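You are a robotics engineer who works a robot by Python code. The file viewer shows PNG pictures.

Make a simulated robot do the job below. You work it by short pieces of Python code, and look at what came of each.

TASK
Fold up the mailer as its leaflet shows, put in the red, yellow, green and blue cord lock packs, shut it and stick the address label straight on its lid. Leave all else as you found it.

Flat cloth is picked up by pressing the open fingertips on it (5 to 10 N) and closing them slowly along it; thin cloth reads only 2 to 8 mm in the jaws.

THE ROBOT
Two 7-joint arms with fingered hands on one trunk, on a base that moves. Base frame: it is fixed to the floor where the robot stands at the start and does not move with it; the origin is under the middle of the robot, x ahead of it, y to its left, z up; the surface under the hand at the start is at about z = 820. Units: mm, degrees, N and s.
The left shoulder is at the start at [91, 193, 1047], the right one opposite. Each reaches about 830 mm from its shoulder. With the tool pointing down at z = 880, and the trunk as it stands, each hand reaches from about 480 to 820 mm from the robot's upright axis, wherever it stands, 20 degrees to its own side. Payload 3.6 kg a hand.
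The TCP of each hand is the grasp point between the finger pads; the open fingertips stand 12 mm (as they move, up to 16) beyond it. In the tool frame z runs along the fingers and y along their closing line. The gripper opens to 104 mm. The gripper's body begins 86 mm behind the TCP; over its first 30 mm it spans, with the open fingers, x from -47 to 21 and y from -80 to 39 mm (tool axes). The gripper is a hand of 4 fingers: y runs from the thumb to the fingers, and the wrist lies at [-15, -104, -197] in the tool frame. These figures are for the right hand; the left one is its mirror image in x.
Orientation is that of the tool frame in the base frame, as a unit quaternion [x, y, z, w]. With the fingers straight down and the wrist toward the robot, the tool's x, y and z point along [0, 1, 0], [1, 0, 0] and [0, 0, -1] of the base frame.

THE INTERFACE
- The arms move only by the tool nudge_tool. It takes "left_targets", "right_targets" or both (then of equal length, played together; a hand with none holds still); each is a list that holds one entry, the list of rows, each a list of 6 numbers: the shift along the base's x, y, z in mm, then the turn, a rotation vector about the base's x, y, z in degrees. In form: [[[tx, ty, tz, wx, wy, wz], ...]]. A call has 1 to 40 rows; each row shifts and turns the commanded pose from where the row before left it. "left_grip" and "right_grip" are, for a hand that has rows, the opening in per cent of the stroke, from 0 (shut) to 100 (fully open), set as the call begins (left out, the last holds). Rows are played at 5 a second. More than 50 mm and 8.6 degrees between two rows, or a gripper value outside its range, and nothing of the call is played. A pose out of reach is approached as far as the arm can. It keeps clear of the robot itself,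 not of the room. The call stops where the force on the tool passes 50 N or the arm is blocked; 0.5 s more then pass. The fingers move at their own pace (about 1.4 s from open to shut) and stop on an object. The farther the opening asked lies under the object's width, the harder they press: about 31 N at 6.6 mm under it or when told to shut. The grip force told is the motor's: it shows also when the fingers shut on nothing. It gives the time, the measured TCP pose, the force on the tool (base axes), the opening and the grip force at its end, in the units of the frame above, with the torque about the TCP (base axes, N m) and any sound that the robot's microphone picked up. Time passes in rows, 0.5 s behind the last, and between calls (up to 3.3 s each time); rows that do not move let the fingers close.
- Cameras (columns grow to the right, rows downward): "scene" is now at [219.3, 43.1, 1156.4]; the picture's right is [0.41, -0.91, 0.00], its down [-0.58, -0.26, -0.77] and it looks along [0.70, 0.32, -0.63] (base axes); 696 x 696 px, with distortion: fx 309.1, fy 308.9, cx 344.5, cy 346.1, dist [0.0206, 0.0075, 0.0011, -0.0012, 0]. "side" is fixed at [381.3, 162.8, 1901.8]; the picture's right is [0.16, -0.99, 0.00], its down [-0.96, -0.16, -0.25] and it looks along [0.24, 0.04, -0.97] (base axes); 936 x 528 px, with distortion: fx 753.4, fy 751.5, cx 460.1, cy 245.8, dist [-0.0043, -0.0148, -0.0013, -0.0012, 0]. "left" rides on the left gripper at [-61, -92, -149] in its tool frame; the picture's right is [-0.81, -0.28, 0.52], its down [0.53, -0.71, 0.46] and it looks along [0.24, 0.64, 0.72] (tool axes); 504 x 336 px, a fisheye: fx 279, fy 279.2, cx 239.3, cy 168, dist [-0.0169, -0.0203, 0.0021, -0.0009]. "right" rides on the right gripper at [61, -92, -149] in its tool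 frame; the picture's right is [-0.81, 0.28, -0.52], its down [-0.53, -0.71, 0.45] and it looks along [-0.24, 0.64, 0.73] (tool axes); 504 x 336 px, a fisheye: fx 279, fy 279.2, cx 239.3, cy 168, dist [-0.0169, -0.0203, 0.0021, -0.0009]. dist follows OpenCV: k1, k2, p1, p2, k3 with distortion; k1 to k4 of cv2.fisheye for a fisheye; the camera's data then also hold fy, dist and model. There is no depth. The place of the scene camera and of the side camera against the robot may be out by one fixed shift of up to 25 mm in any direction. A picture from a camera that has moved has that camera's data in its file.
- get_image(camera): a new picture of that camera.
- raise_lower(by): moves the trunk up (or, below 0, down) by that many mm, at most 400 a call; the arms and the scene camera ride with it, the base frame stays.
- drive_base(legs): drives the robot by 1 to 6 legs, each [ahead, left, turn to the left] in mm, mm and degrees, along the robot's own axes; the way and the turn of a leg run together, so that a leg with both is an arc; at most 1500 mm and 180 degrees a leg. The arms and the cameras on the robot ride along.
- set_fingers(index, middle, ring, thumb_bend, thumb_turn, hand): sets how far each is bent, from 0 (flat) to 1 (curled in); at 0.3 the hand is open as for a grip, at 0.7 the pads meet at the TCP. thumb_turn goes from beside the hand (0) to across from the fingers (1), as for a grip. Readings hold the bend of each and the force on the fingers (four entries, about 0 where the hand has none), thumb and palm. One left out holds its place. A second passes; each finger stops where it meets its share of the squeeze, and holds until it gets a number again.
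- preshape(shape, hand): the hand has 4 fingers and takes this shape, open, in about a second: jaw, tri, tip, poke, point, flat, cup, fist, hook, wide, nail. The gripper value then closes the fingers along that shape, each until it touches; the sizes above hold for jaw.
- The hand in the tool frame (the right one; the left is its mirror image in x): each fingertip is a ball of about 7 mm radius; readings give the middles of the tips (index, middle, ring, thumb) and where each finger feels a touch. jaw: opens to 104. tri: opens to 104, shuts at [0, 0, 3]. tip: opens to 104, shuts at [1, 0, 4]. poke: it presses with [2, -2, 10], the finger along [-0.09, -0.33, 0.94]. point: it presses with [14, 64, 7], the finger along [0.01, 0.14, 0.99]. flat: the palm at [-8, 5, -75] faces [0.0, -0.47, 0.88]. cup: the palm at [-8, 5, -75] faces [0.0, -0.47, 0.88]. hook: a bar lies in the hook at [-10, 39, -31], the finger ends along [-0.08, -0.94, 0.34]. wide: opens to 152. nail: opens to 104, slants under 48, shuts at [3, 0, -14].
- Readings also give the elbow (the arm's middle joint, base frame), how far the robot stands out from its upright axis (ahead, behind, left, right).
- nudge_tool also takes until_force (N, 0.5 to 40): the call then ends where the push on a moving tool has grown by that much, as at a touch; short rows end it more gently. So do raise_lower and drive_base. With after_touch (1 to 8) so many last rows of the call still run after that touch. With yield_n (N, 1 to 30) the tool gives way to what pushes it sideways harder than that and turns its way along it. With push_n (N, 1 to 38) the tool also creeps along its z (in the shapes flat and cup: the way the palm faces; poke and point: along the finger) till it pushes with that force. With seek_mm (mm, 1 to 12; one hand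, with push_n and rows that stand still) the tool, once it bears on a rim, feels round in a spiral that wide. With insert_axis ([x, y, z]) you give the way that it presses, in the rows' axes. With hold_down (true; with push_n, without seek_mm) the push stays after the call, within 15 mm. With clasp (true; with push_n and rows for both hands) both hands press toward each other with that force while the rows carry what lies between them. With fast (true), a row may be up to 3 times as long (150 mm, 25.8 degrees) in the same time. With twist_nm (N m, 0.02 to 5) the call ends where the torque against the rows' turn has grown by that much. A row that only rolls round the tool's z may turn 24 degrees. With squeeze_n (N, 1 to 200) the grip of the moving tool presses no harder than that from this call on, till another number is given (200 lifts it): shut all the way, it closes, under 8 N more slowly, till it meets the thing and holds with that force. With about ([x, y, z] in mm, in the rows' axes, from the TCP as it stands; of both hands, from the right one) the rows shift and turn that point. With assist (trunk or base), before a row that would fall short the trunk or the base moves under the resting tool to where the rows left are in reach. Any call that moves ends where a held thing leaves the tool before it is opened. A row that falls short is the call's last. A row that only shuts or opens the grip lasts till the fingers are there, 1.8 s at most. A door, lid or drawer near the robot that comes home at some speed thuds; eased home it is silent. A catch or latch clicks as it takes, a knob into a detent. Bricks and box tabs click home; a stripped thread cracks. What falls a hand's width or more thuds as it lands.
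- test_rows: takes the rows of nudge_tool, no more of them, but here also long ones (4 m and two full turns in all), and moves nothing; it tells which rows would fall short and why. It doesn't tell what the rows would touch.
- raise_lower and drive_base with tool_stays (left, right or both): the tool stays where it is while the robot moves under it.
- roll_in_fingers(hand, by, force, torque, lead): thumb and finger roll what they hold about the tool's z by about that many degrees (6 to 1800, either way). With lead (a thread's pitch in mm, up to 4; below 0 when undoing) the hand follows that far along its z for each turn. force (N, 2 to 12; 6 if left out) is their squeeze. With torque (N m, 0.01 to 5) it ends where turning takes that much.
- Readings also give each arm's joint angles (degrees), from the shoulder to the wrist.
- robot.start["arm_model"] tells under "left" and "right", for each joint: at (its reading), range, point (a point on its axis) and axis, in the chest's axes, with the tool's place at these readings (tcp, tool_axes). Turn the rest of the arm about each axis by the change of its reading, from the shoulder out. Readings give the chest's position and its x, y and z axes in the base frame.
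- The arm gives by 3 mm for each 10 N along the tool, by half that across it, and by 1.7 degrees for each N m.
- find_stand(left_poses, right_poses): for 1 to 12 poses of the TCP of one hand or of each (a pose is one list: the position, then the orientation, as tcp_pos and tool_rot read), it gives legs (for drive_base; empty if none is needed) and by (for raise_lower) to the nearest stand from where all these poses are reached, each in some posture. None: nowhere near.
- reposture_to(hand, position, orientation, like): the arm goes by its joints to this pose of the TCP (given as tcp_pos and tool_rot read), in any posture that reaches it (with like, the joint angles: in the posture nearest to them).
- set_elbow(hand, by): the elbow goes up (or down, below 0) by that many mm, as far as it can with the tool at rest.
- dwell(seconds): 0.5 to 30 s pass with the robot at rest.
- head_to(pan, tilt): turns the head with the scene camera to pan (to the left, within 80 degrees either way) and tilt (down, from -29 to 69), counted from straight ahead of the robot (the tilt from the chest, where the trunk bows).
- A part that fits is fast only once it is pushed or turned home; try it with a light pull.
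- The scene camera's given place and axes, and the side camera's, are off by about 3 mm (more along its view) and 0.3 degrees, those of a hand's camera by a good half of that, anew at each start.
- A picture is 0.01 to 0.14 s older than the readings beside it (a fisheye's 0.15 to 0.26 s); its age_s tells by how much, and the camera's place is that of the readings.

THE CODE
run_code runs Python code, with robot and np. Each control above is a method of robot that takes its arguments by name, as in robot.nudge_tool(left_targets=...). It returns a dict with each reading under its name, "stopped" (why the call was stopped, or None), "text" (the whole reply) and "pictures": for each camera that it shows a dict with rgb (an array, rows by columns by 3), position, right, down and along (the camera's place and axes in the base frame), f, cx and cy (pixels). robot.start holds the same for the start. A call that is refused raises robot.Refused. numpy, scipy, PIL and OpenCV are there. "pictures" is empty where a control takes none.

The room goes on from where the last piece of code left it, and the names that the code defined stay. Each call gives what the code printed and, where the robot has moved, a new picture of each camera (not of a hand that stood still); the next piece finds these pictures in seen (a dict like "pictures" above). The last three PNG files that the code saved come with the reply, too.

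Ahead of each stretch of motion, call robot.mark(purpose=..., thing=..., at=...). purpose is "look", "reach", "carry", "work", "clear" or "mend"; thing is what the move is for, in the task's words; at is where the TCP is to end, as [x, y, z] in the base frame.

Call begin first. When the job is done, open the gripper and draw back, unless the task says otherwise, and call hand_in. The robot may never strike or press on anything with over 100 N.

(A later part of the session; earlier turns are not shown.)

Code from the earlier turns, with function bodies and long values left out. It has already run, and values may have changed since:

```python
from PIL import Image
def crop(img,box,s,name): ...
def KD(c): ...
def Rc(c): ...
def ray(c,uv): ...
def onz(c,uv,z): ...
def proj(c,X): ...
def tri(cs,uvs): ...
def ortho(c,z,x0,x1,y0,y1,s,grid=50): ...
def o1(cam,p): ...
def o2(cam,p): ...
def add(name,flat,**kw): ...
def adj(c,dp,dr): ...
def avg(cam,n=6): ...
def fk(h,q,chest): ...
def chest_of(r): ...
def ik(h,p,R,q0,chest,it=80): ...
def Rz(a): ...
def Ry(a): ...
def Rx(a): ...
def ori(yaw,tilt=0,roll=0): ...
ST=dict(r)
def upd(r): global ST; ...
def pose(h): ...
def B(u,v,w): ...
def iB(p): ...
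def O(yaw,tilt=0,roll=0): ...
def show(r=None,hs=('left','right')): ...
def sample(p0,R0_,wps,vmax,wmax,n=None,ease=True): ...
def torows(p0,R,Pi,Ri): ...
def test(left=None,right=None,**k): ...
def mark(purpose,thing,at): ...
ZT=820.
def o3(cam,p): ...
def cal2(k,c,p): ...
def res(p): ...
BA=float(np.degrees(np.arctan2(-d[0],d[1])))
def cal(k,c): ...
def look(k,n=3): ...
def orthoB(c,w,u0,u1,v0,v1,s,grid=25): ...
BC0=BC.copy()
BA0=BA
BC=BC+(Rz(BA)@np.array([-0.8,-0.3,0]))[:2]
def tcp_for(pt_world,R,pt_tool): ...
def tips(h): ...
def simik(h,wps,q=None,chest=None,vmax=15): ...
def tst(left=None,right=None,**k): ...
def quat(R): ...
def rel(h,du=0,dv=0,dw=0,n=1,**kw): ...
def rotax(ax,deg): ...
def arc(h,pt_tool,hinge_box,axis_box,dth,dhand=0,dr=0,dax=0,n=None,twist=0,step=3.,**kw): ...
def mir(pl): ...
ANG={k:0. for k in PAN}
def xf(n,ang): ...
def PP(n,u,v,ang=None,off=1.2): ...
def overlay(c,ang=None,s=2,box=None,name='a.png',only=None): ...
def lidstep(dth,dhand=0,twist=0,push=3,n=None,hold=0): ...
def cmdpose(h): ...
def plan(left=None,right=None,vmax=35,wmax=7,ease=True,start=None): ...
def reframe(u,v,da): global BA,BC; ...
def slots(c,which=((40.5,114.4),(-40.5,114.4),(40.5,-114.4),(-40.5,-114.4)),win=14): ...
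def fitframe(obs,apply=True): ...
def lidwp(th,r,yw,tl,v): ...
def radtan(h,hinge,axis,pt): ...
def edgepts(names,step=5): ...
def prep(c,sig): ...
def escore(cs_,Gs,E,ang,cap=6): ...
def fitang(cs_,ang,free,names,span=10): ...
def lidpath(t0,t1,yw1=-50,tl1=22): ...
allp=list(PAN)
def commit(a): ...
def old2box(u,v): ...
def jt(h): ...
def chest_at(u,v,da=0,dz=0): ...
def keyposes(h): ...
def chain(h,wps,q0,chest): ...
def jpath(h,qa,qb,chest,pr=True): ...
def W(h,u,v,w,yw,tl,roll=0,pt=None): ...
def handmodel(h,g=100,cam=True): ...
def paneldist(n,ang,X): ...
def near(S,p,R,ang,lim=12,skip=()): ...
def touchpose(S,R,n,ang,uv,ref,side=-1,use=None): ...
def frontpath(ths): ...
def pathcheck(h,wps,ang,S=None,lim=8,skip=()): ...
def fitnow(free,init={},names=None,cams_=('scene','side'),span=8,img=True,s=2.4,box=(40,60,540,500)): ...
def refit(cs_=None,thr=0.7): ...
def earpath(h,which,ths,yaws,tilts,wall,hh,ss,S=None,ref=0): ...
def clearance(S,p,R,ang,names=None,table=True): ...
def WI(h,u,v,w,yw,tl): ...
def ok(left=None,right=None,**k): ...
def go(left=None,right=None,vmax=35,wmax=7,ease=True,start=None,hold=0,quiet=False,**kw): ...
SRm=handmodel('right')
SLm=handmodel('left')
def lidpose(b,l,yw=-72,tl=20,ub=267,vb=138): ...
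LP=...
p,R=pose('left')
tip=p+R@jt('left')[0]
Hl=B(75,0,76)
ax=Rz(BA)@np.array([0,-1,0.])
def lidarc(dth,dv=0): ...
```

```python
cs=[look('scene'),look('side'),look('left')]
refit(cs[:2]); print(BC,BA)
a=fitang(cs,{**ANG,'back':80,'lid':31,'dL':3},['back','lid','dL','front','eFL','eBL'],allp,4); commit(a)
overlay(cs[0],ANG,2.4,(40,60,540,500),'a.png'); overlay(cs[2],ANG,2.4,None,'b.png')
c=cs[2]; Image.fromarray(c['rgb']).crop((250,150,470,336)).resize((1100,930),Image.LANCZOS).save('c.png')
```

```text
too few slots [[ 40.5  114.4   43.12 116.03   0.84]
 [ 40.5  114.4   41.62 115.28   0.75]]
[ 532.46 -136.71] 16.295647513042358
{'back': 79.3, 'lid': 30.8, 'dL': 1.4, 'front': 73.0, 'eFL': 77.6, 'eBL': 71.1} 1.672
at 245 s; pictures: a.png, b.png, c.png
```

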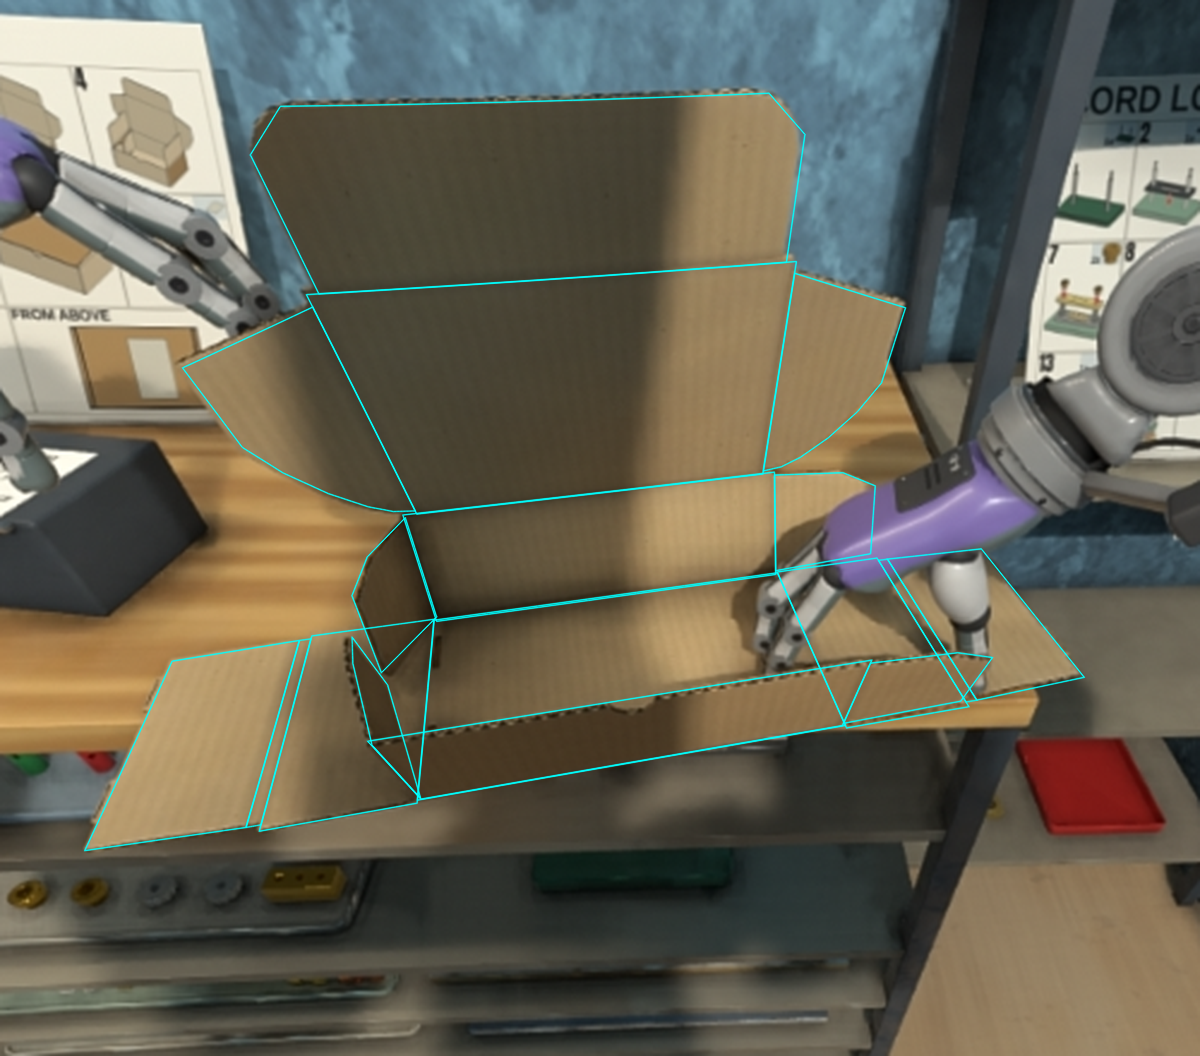

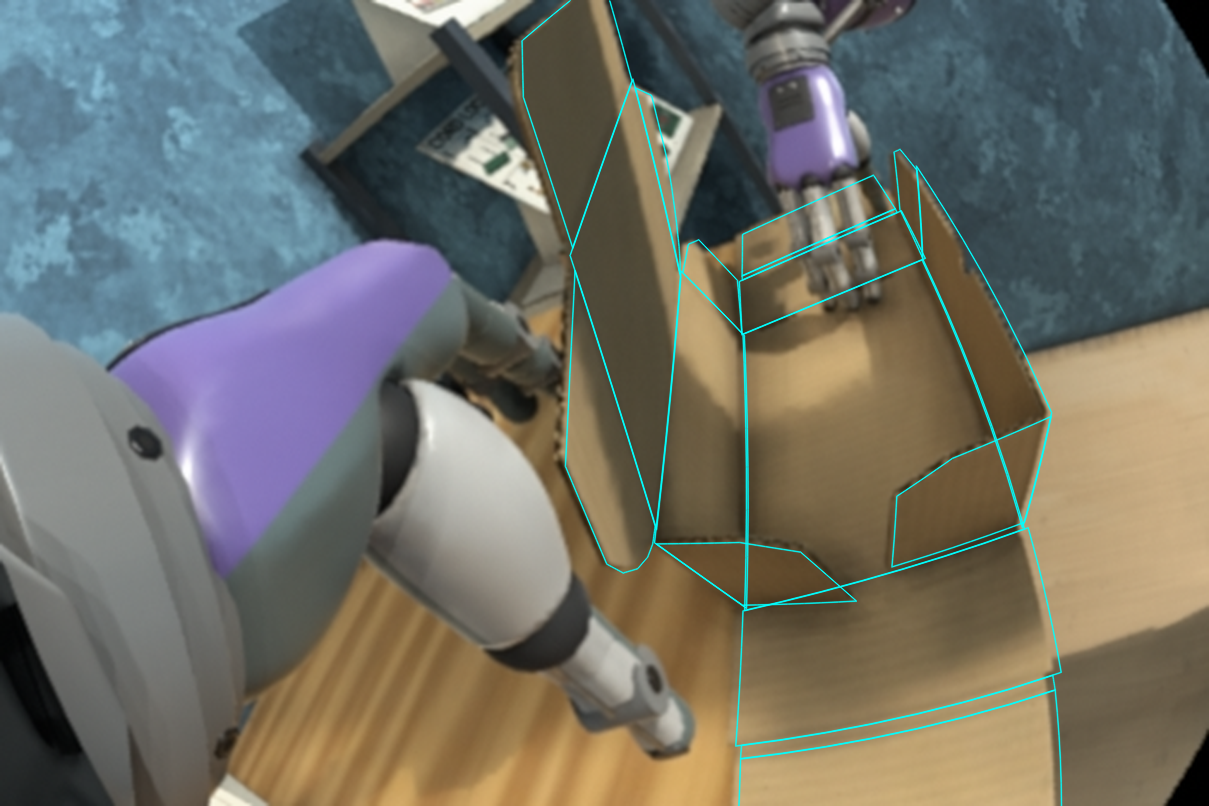

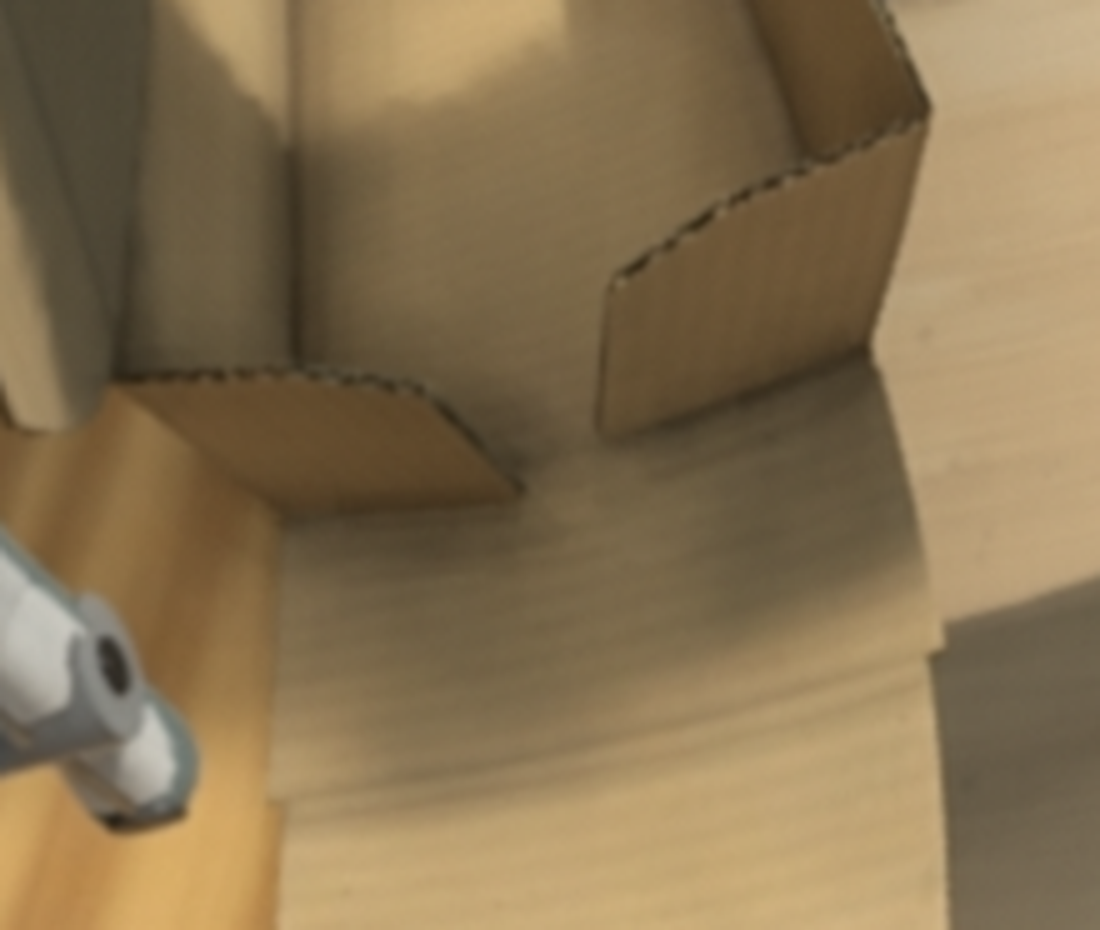

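```python
reframe(1.5,1.0,0)
def sidepose(h,al,p1,p2,yw,tl,g,ub,rho,ref=1):
    sg=1 if h=='left' else -1; K='L' if sg>0 else 'R'; S=handmodel(h,g); a={**ANG,'o'+K:al,'s'+K:p1,'i'+K:p2}
    if al>45: a['eF'+K]=max(a['eF'+K],min(al,90)); a['eB'+K]=max(a['eB'+K],min(al,90))
    R=O(-sg*yw,tl); p,d=touchpose(S,R,'i'+K,a,(ub,sg*(203+rho)),ref,use=range(22)); return p,R,a,d,S
def report(h,L,q=None,lim=14):
    for p,R,a,d,S in L:
        q,e,elb=simik(h,[(p,R)],q); K='L' if h=='left' else 'R'
        T=iB(p+S[:4,:3]@R.T).round().astype(int)
        print((a['o'+K],a['s'+K],a['i'+K]),T[0].tolist(),T[1].tolist(),T[3].tolist(),d,q.astype(int).tolist(),e,elb,near(S,p,R,a,lim))
    return q
P1=[sidepose('left',*x) for x in [(0,0,0,62,60,100,-32,54),(15,0,0,64,60,100,-32,55),(30,0,0,66,57,100,-28,56),(50,0,0,68,52,100,-18,56),(70,0,0,70,47,100,-8,56),(90,0,0,72,42,100,0,56)]]
t0=iB(P1[0][0]+P1[0][1]@SLm[1,:3]); print(t0)
app=[W('left',76,185,192,-72,20),W('left',55,232,180,-70,26),W('left',-10,285,110,-65,42),W('left',-42,305,30,-62,56),W('left',-42,303,-18,-62,60),W('left',t0[0]-4,t0[1]+12,t0[2]-10,-62,60),W('left',t0[0],t0[1],t0[2]-6,-62,60)]
pathcheck('left',app,ANG,lim=25)
q,e,elb=simik('left',app); print(q,e,elb)
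q=report('left',P1,q)
P2=[sidepose('left',*x) for x in [(90,0,0,72,42,58,0,56),(90,30,0,74,35,58,2,56),(90,60,0,78,26,58,3,56),(90,90,0,84,15,58,2,56),(90,90,30,88,6,50,0,56),(90,90,60,88,0,33,0,56),(90,90,90,88,-4,8,0,54)]]
q=report('left',P2,q)
tst(left=app+[x[:2] for x in P1+P2],vmax=48,wmax=8.4,ease=False)
```

```text
[-32.  257.  -31.3]
left near: {'dL': (2, 0, 0.0), 'iL': (5, 7, 0.97)}
[ 40.  25.  24.  73. 117. -88. -92.] 0.0 [ 50.  88. 776.]
(0, 0, 0) [-48, 250, -32] [-32, 257, -31] [-71, 306, -133] 32.5 [40, 25, 24, 74, 117, -88, -91] 0.0 [ 48.  88. 777.] {'iL': (0, 7)}
(15, 0, 0) [-49, 253, 14] [-32, 259, 15] [-69, 310, -87] 23.0 [41, 27, 25, 80, 119, -87, -83] 0.0 [ 48. 100. 784.] {'iL': (0, 6)}
(30, 0, 0) [-45, 244, 55] [-28, 249, 56] [-65, 306, -43] 17.5 [43, 30, 24, 87, 118, -85, -74] 0.0 [ 52. 116. 794.] {'iL': (0, 5)}
(50, 0, 0) [-35, 215, 99] [-18, 220, 99] [-56, 285, 7] 13.5 [47, 34, 19, 95, 115, -81, -63] 0.0 [ 66. 136. 810.] {'iL': (0, 5)}
(70, 0, 0) [-25, 174, 128] [-8, 178, 128] [-47, 253, 43] 12.0 [54, 37, 11, 100, 111, -78, -54] 0.0 [ 88. 152. 829.] {'iL': (0, 0)}
(90, 0, 0) [-17, 127, 141] [0, 131, 141] [-38, 213, 63] 11.5 [61, 39, 2, 103, 106, -75, -47] 0.0 [115. 161. 846.] {'iL': (0, 0)}
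(90, 0, 0) [-17, 127, 141] [0, 132, 141] [-28, 183, 92] 12.0 [64, 39, -1, 103, 105, -73, -44] 0.0 [127. 162. 853.] {'iL': (0, 0)}
(90, 30, 0) [-15, 94, 138] [2, 98, 138] [-26, 155, 96] 11.0 [72, 40, -11, 104, 101, -73, -38] 0.0 [151. 169. 875.] {'iL': (0, 0)}
(90, 60, 0) [-14, 67, 117] [3, 69, 117] [-22, 134, 86] 9.0 [82, 40, -23, 101, 99, -75, -36] 0.0 [179. 172. 901.] {'eFL': (11, 3), 'oL': (9, 3), 'sL': (9, 3), 'iL': (0, 0)}
(90, 90, 0) [-15, 56, 86] [2, 57, 86] [-17, 128, 68] 8.0 [92, 40, -38, 95, 99, -79, -39] 0.0 [205. 173. 934.] {'eFL': (3, 3), 'oL': (1, 3), 'sL': (5, 22), 'iL': (0, 1)}
(90, 90, 30) [-17, 42, 89] [0, 42, 89] [-13, 108, 83] 45.0 [104, 37, -50, 92, 99, -82, -37] 0.0 [237. 164. 974.] {'lid': (8, 32), 'tuck': (10, 32), 'eFL': (8, 3), 'dL': (9, 33), 'oL': (5, 3), 'sL': (-1, 3), 'iL': (-1, 3)}
(90, 90, 60) [-17, 45, 52] [0, 46, 52] [-13, 95, 53] 45.0 [107, 37, -59, 91, 97, -80, -36] 0.0 [242. 162. 982.] {'eFL': (9, 24), 'dL': (9, 34), 'oL': (7, 24), 'sL': (3, 24), 'iL': (-5, 3)}
(90, 90, 90) [-17, 81, 24] [0, 82, 24] [-12, 104, 26] 31.0 [107, 39, -64, 91, 96, -79, -38] 0.0 [233. 171. 985.] {'eFL': (-3, 23), 'dL': (9, 34), 'oL': (-10, 24), 'sL': (-1, 25), 'iL': (-9, 23)}
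21 ['every row is in reach']
at 248 s; pictures: scene, side
```

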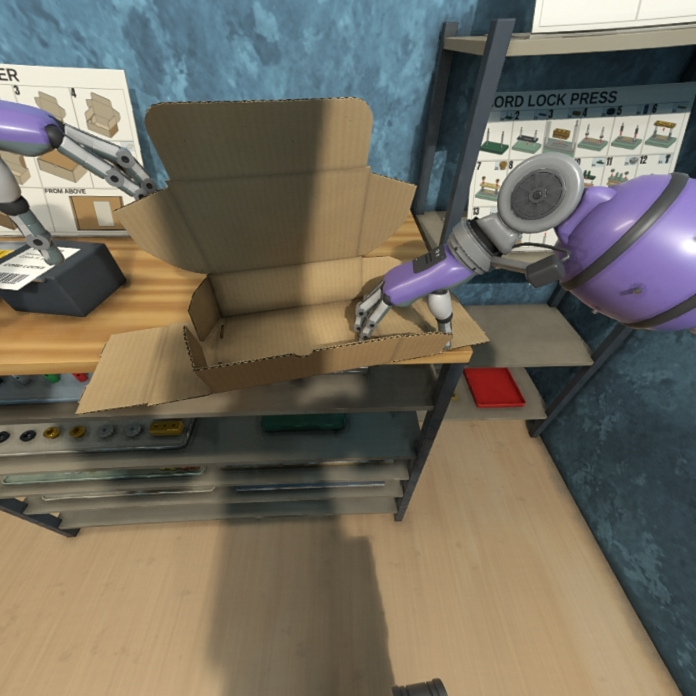

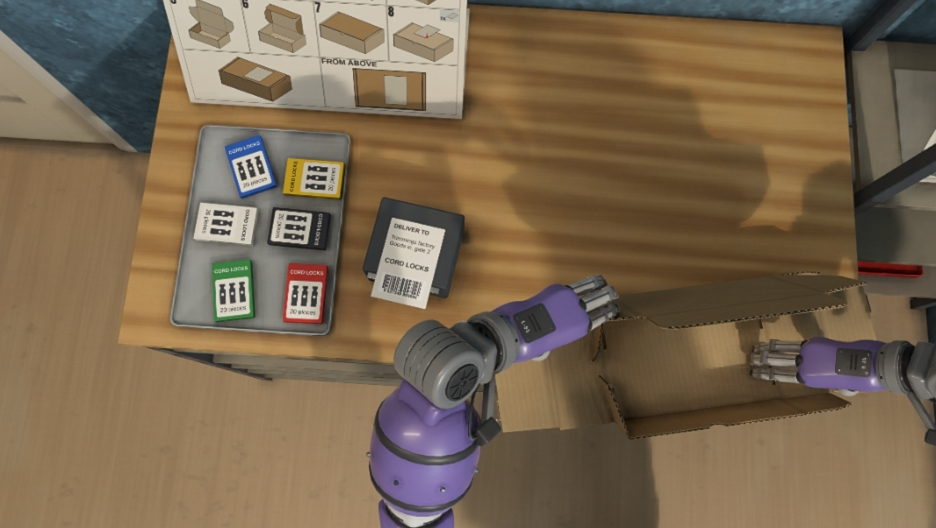

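```python
FI=[0,1,2]+list(range(4,22))
def sidepose(h,al,p1,p2,yw,tl,g,ub,rho,ref=1):
    sg=1 if h=='left' else -1; K='L' if sg>0 else 'R'; S=handmodel(h,g); a={**ANG,'o'+K:al,'s'+K:p1,'i'+K:p2}
    if al>45: a['eF'+K]=max(a['eF'+K],min(al,90)); a['eB'+K]=max(a['eB'+K],min(al,90))
    R=O(-sg*yw,tl); p,d=touchpose(S,R,'i'+K,a,(ub,sg*(203+rho)),ref,use=FI); return p,R,a,d,S
G=60; SG=handmodel('left',G)
def WG(h,g,u,v,w,yw,tl): return W(h,u,v,w,yw,tl,0,handmodel(h,g)[1,:3])
P1=[sidepose('left',*x) for x in [(0,0,0,62,68,G,-30,60),(15,0,0,64,68,G,-30,58),(30,0,0,66,65,G,-27,57),(50,0,0,68,58,G,-18,56),(70,0,0,70,51,G,-8,56),(88,0,0,72,44,G,0,56)]]
t0=iB(P1[0][0]+P1[0][1]@SG[1,:3]); print(t0)
app0=[W('left',78,168,194,-72,19),W('left',74,200,194,-72,21)]
app=[WG('left',G,40,258,160,-70,30),WG('left',G,-15,292,100,-65,46),WG('left',G,-40,305,25,-62,62),WG('left',G,-40,303,-22,-62,68),WG('left',G,t0[0]-4,t0[1]+14,t0[2]-10,-62,68),WG('left',G,t0[0],t0[1],t0[2]-6,-62,68)]
pathcheck('left',app0+app,ANG,SG,lim=25); pathcheck('left',app0,ANG,lim=25)
q,e,elb=simik('left',app0+app); print(q,e,elb)
q=report('left',P1,q)
P2=[sidepose('left',*x) for x in [(90,0,0,72,43,G,0,56),(90,30,0,74,35,G,2,56),(90,60,0,78,26,G,3,56),(90,90,0,84,15,G,2,56),(90,90,30,88,6,50,0,56),(90,90,60,88,0,33,0,56),(90,90,90,88,-2,8,0,54)]]
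q=report('left',P2,q)
tst(left=app0+app+[x[:2] for x in P1+P2],vmax=40,wmax=8,ease=False)
```

```text
[-30.  263.  -28.3]
left near: {'dL': (-5, 0, 0.0), 'iL': (2, 7, 0.97)}
left near: {'dL': (2, 0, 0.0)}
[ 44.  21.  27.  69. 120. -92. -93.] 0.0 [ 69.  76. 772.]
(0, 0, 0) [-46, 256, -29] [-30, 263, -28] [-54, 285, -100] 29.5 [43, 21, 27, 71, 120, -91, -92] 0.0 [ 68.  76. 772.] {'iL': (0, 6)}
(15, 0, 0) [-46, 256, 14] [-30, 262, 15] [-53, 285, -57] 24.0 [44, 23, 27, 78, 121, -90, -84] 0.0 [ 68.  84. 776.] {'iL': (0, 6)}
(30, 0, 0) [-43, 244, 56] [-27, 250, 56] [-51, 277, -13] 17.5 [45, 25, 25, 86, 120, -86, -75] 0.0 [ 70.  95. 783.] {'iL': (0, 5)}
(50, 0, 0) [-34, 215, 99] [-18, 220, 99] [-44, 256, 34] 14.5 [49, 29, 20, 94, 115, -81, -64] 0.0 [ 81. 118. 799.] {'iL': (0, 5)}
(70, 0, 0) [-25, 174, 128] [-8, 179, 128] [-36, 222, 69] 12.5 [55, 33, 12, 100, 110, -77, -54] 0.0 [101. 138. 820.] {'iL': (0, 0)}
(88, 0, 0) [-17, 132, 140] [0, 136, 140] [-28, 187, 88] 12.0 [63, 36, 2, 103, 105, -75, -46] 0.0 [127. 153. 843.] {'iL': (0, 0)}
(90, 0, 0) [-17, 127, 141] [0, 132, 141] [-28, 183, 89] 12.0 [64, 37, 1, 103, 105, -74, -44] 0.0 [128. 156. 846.] {'iL': (0, 0)}
(90, 30, 0) [-15, 94, 138] [2, 98, 138] [-26, 157, 95] 11.0 [72, 39, -10, 104, 101, -74, -38] 0.0 [152. 167. 873.] {'iL': (0, 0)}
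(90, 60, 0) [-14, 67, 117] [3, 69, 117] [-22, 136, 85] 9.0 [81, 40, -23, 101, 98, -76, -36] 0.0 [178. 171. 899.] {'eFL': (12, 3), 'oL': (10, 3), 'sL': (10, 3), 'iL': (0, 0)}
(90, 90, 0) [-15, 56, 86] [2, 57, 86] [-17, 130, 67] 8.0 [91, 39, -36, 95, 98, -80, -39] 0.0 [205. 171. 931.] {'eFL': (5, 3), 'oL': (3, 3), 'sL': (7, 22), 'iL': (0, 1)}
(90, 90, 30) [-17, 60, 57] [0, 60, 57] [-13, 127, 51] 8.0 [99, 39, -48, 92, 98, -82, -40] 0.0 [220. 171. 955.] {'eFL': (1, 3), 'oL': (-1, 3), 'sL': (5, 23), 'iL': (0, 1)}
(90, 90, 60) [-17, 77, 34] [0, 78, 33] [-13, 127, 35] 8.0 [102, 40, -55, 92, 96, -81, -40] 0.0 [223. 174. 967.] {'eFL': (0, 3), 'dL': (12, 34), 'oL': (-1, 3), 'sL': (10, 24), 'iL': (0, 1)}
(90, 90, 90) [-17, 104, 24] [0, 105, 24] [-12, 127, 26] 8.0 [104, 42, -59, 92, 97, -80, -41] 0.0 [217. 180. 975.] {'eFL': (1, 3), 'eBL': (6, 2), 'dL': (12, 34), 'oL': (0, 3), 'iL': (0, 1)}
23 ['every row is in reach']
at 250 s; pictures: scene, side
```

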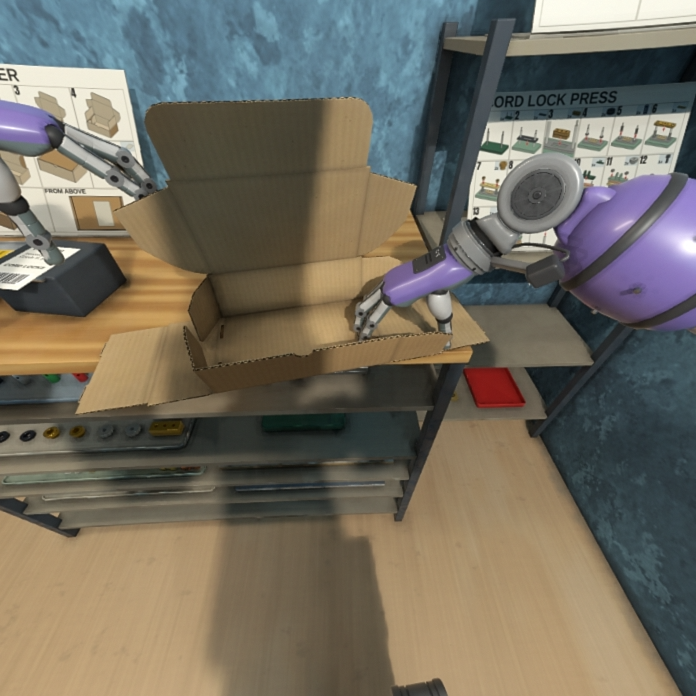

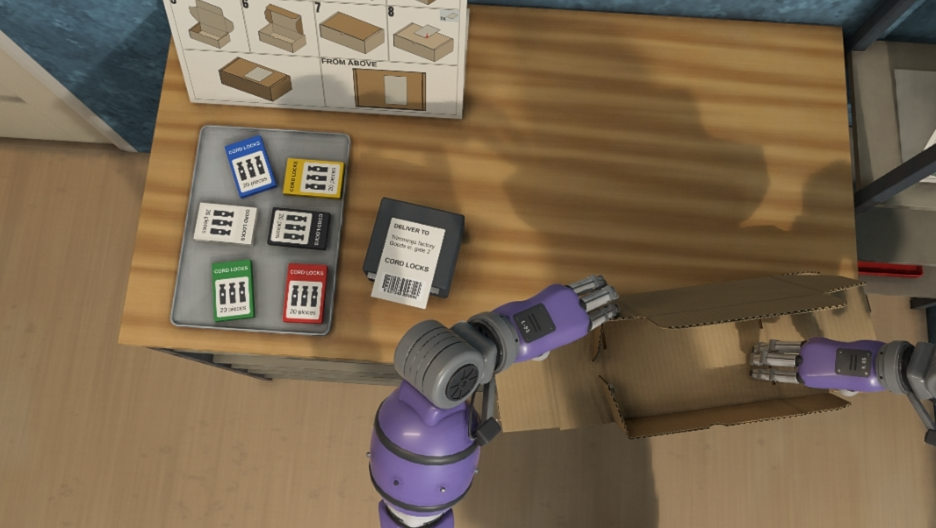

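```python
app=[WG('left',G,40,258,160,-70,30),WG('left',G,-15,292,100,-65,46),WG('left',G,-40,308,25,-62,62),WG('left',G,-40,305,-24,-62,68),WG('left',G,t0[0]-4,t0[1]+16,t0[2]-12,-62,68),WG('left',G,t0[0],t0[1],t0[2]-8,-62,68)]
mark('clear','mailer: lid',app0[-1][0])
go(left=app0,vmax=30,quiet=True)
mark('reach','mailer: left side wall',app[-1][0])
go(left=app,vmax=32,left_grip=G)
print(ST['left_fingertips'])
cs=fitnow(['back','lid','front'],img=True,span=4,cams_=('scene','left'))
```

```text
t 254.8 stopped: None
left tcp [411.5 112.9 749.4] box [-47.6 272.5 -70.6] F [0.2 0.9 0.4] w 63.0 jaw ff [0.0, 0.0, 0.1, 0.0, 0.0, 0.1]
   tips(box) [[-44.0, 253.9, -37.5], [-29.6, 261.6, -36.5], [-16.4, 272.3, -33.4], [-52.7, 282.6, -108.0]] q [42.0, 25.0, 19.0, 69.0, 127.0, -87.0, -96.0] elb [ 59.  91. 783.]
  > right_still pressing with: 26
  > right_touch: [-, [-9.6, 62.0, 11.0], -, -]
  > left joints allow a turn about the tool's z of: [90.0, -80.0]
[[-5.6, 37.5, 4.6], [10.8, 38.4, 4.1], [27.4, 40.1, -0.1], [0.2, -38.9, 3.3]]
{'back': 67.3, 'lid': 23.8, 'front': 71.6} 1.142
at 256 s; pictures: scene, left, side, a.png, b.png
```

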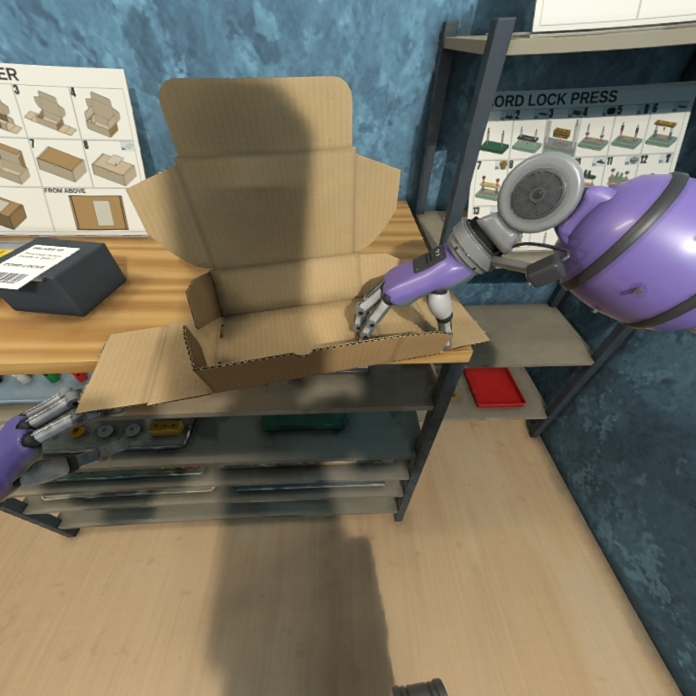

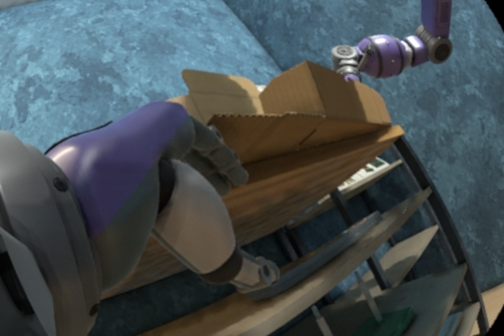

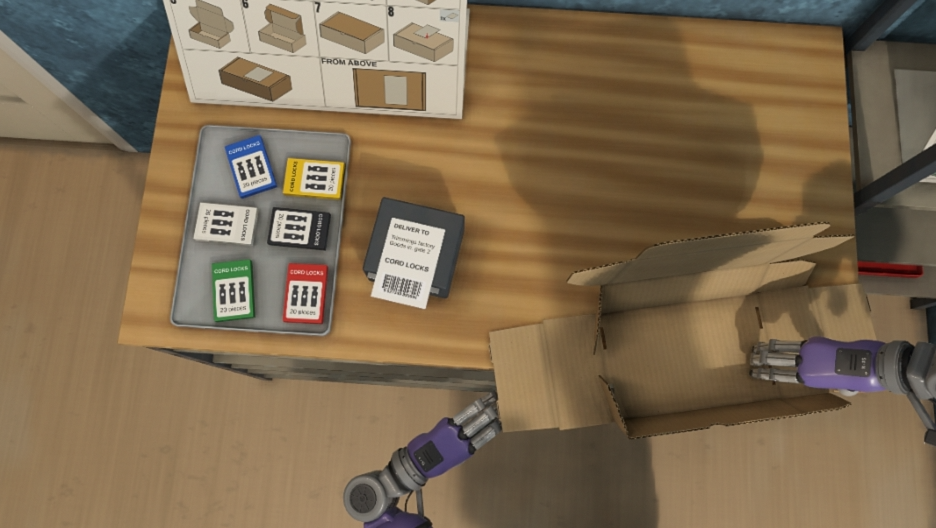

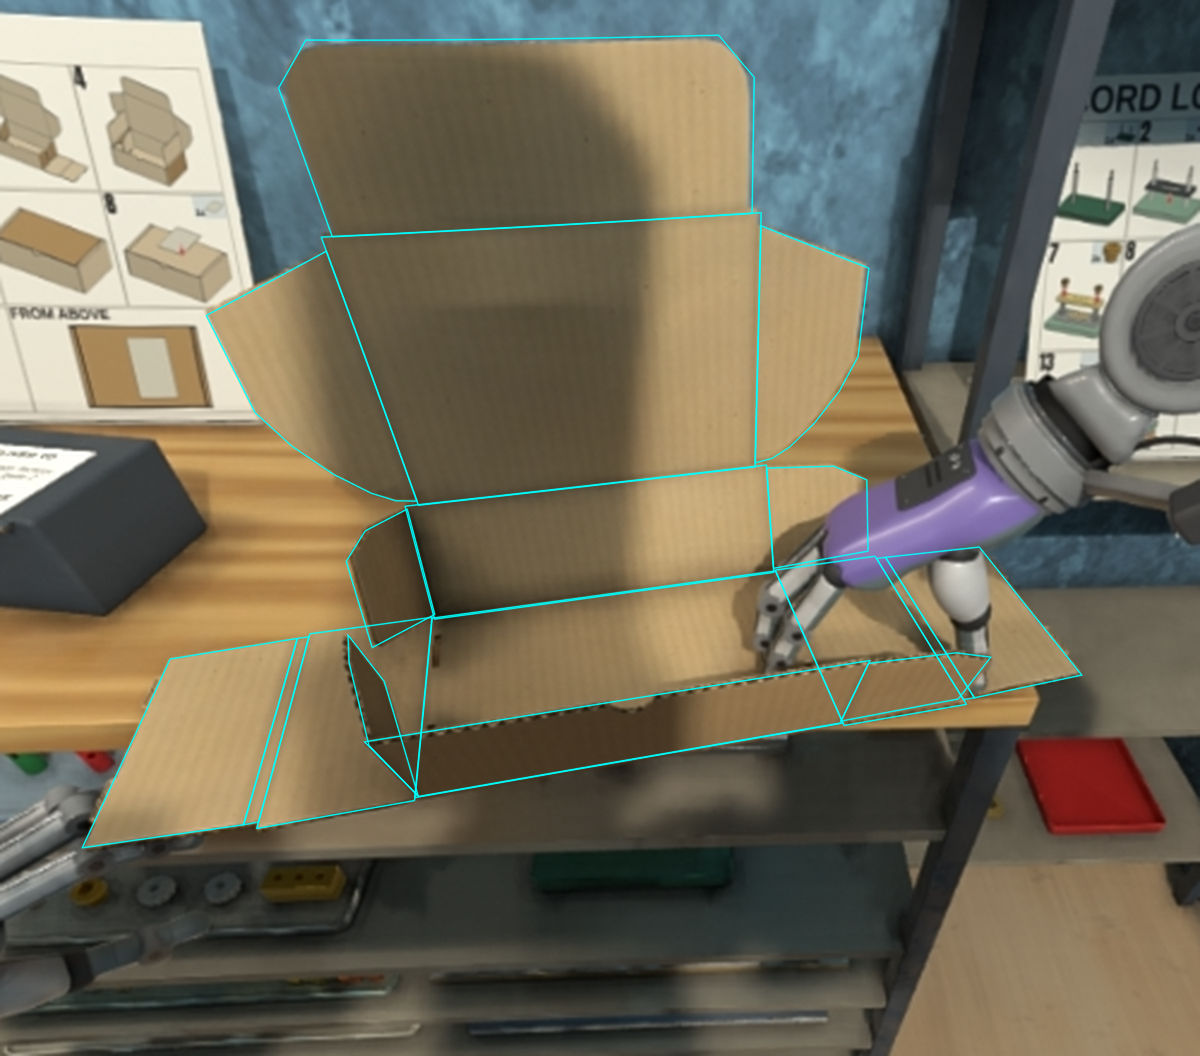

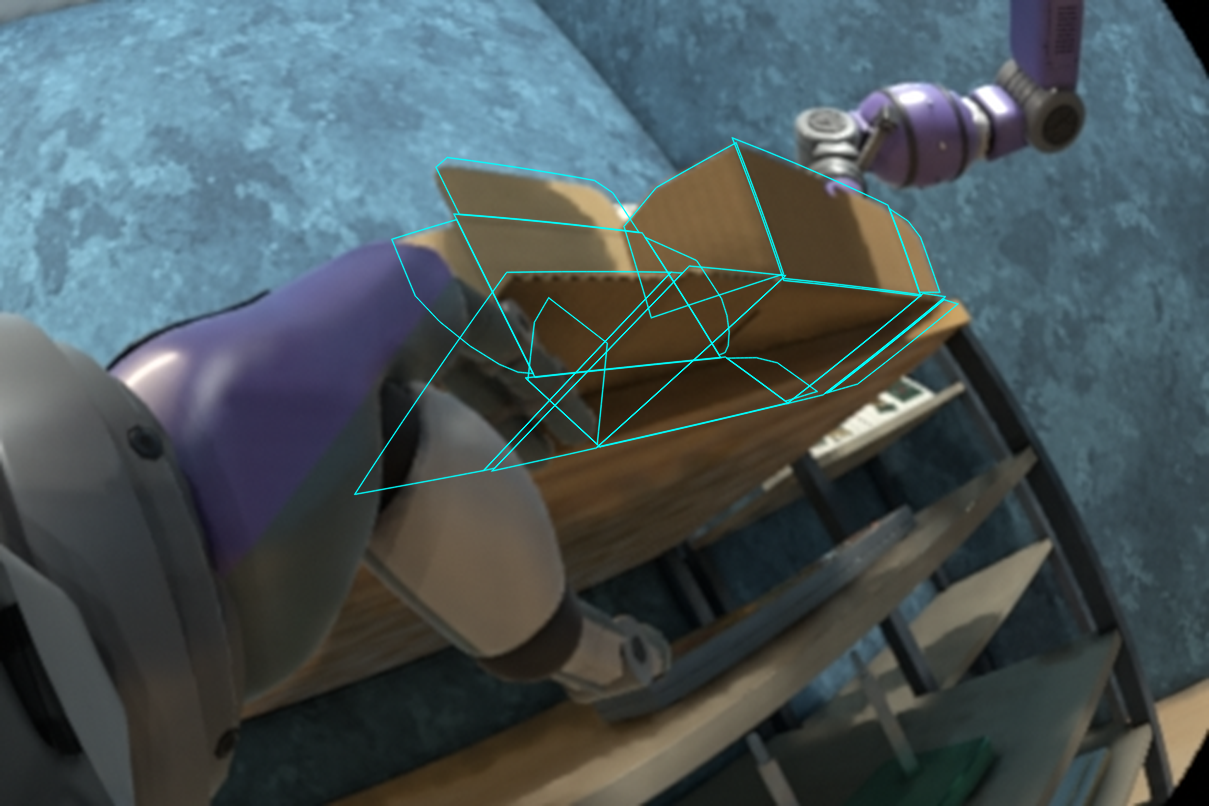

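```python
mark('work','mailer: fold the left side wall up',P1[-1][0])
r=go(left=[x[:2] for x in P1],vmax=17,wmax=4)
cs=fitnow(['oL','sL','back','lid','front','eFL','eBL'],init={'oL':84,'sL':5,'eFL':87,'eBL':87,'back':65,'front':69},img=True,span=6,cams_=('scene','side','right'))
```

```text
t 260.8 stopped: None
left tcp [467.5  14.5 936.3] box [-21.4 162.4 116.3] F [-0.1  0.4 -0.7] w 63.1 jaw ff [0.8, 0.1, 0.0, 0.1, 0.0, 0.0]
   tips(box) [[-17.4, 131.8, 138.9], [-1.7, 136.6, 139.8], [13.6, 143.3, 144.0], [-29.2, 187.0, 87.0]] q [63.0, 42.0, -3.0, 103.0, 110.0, -70.0, -47.0] elb [115. 172. 858.]
  > left_touch: [[-9.3, 40.2, 11.7], -, -, -]
  > right_still pressing with: 26
  > right_touch: [-, [-9.6, 62.1, 11.1], -, -]
  > left joints allow a turn about the tool's z of: [140.0, -190.0]
{'oL': 82.7, 'sL': 13.1, 'back': 59.2, 'lid': 27.9, 'front': 71.7, 'eFL': 88.3, 'eBL': 88.6} 1.542
at 263 s; pictures: scene, left, side, a.png, b.png, c.png
```

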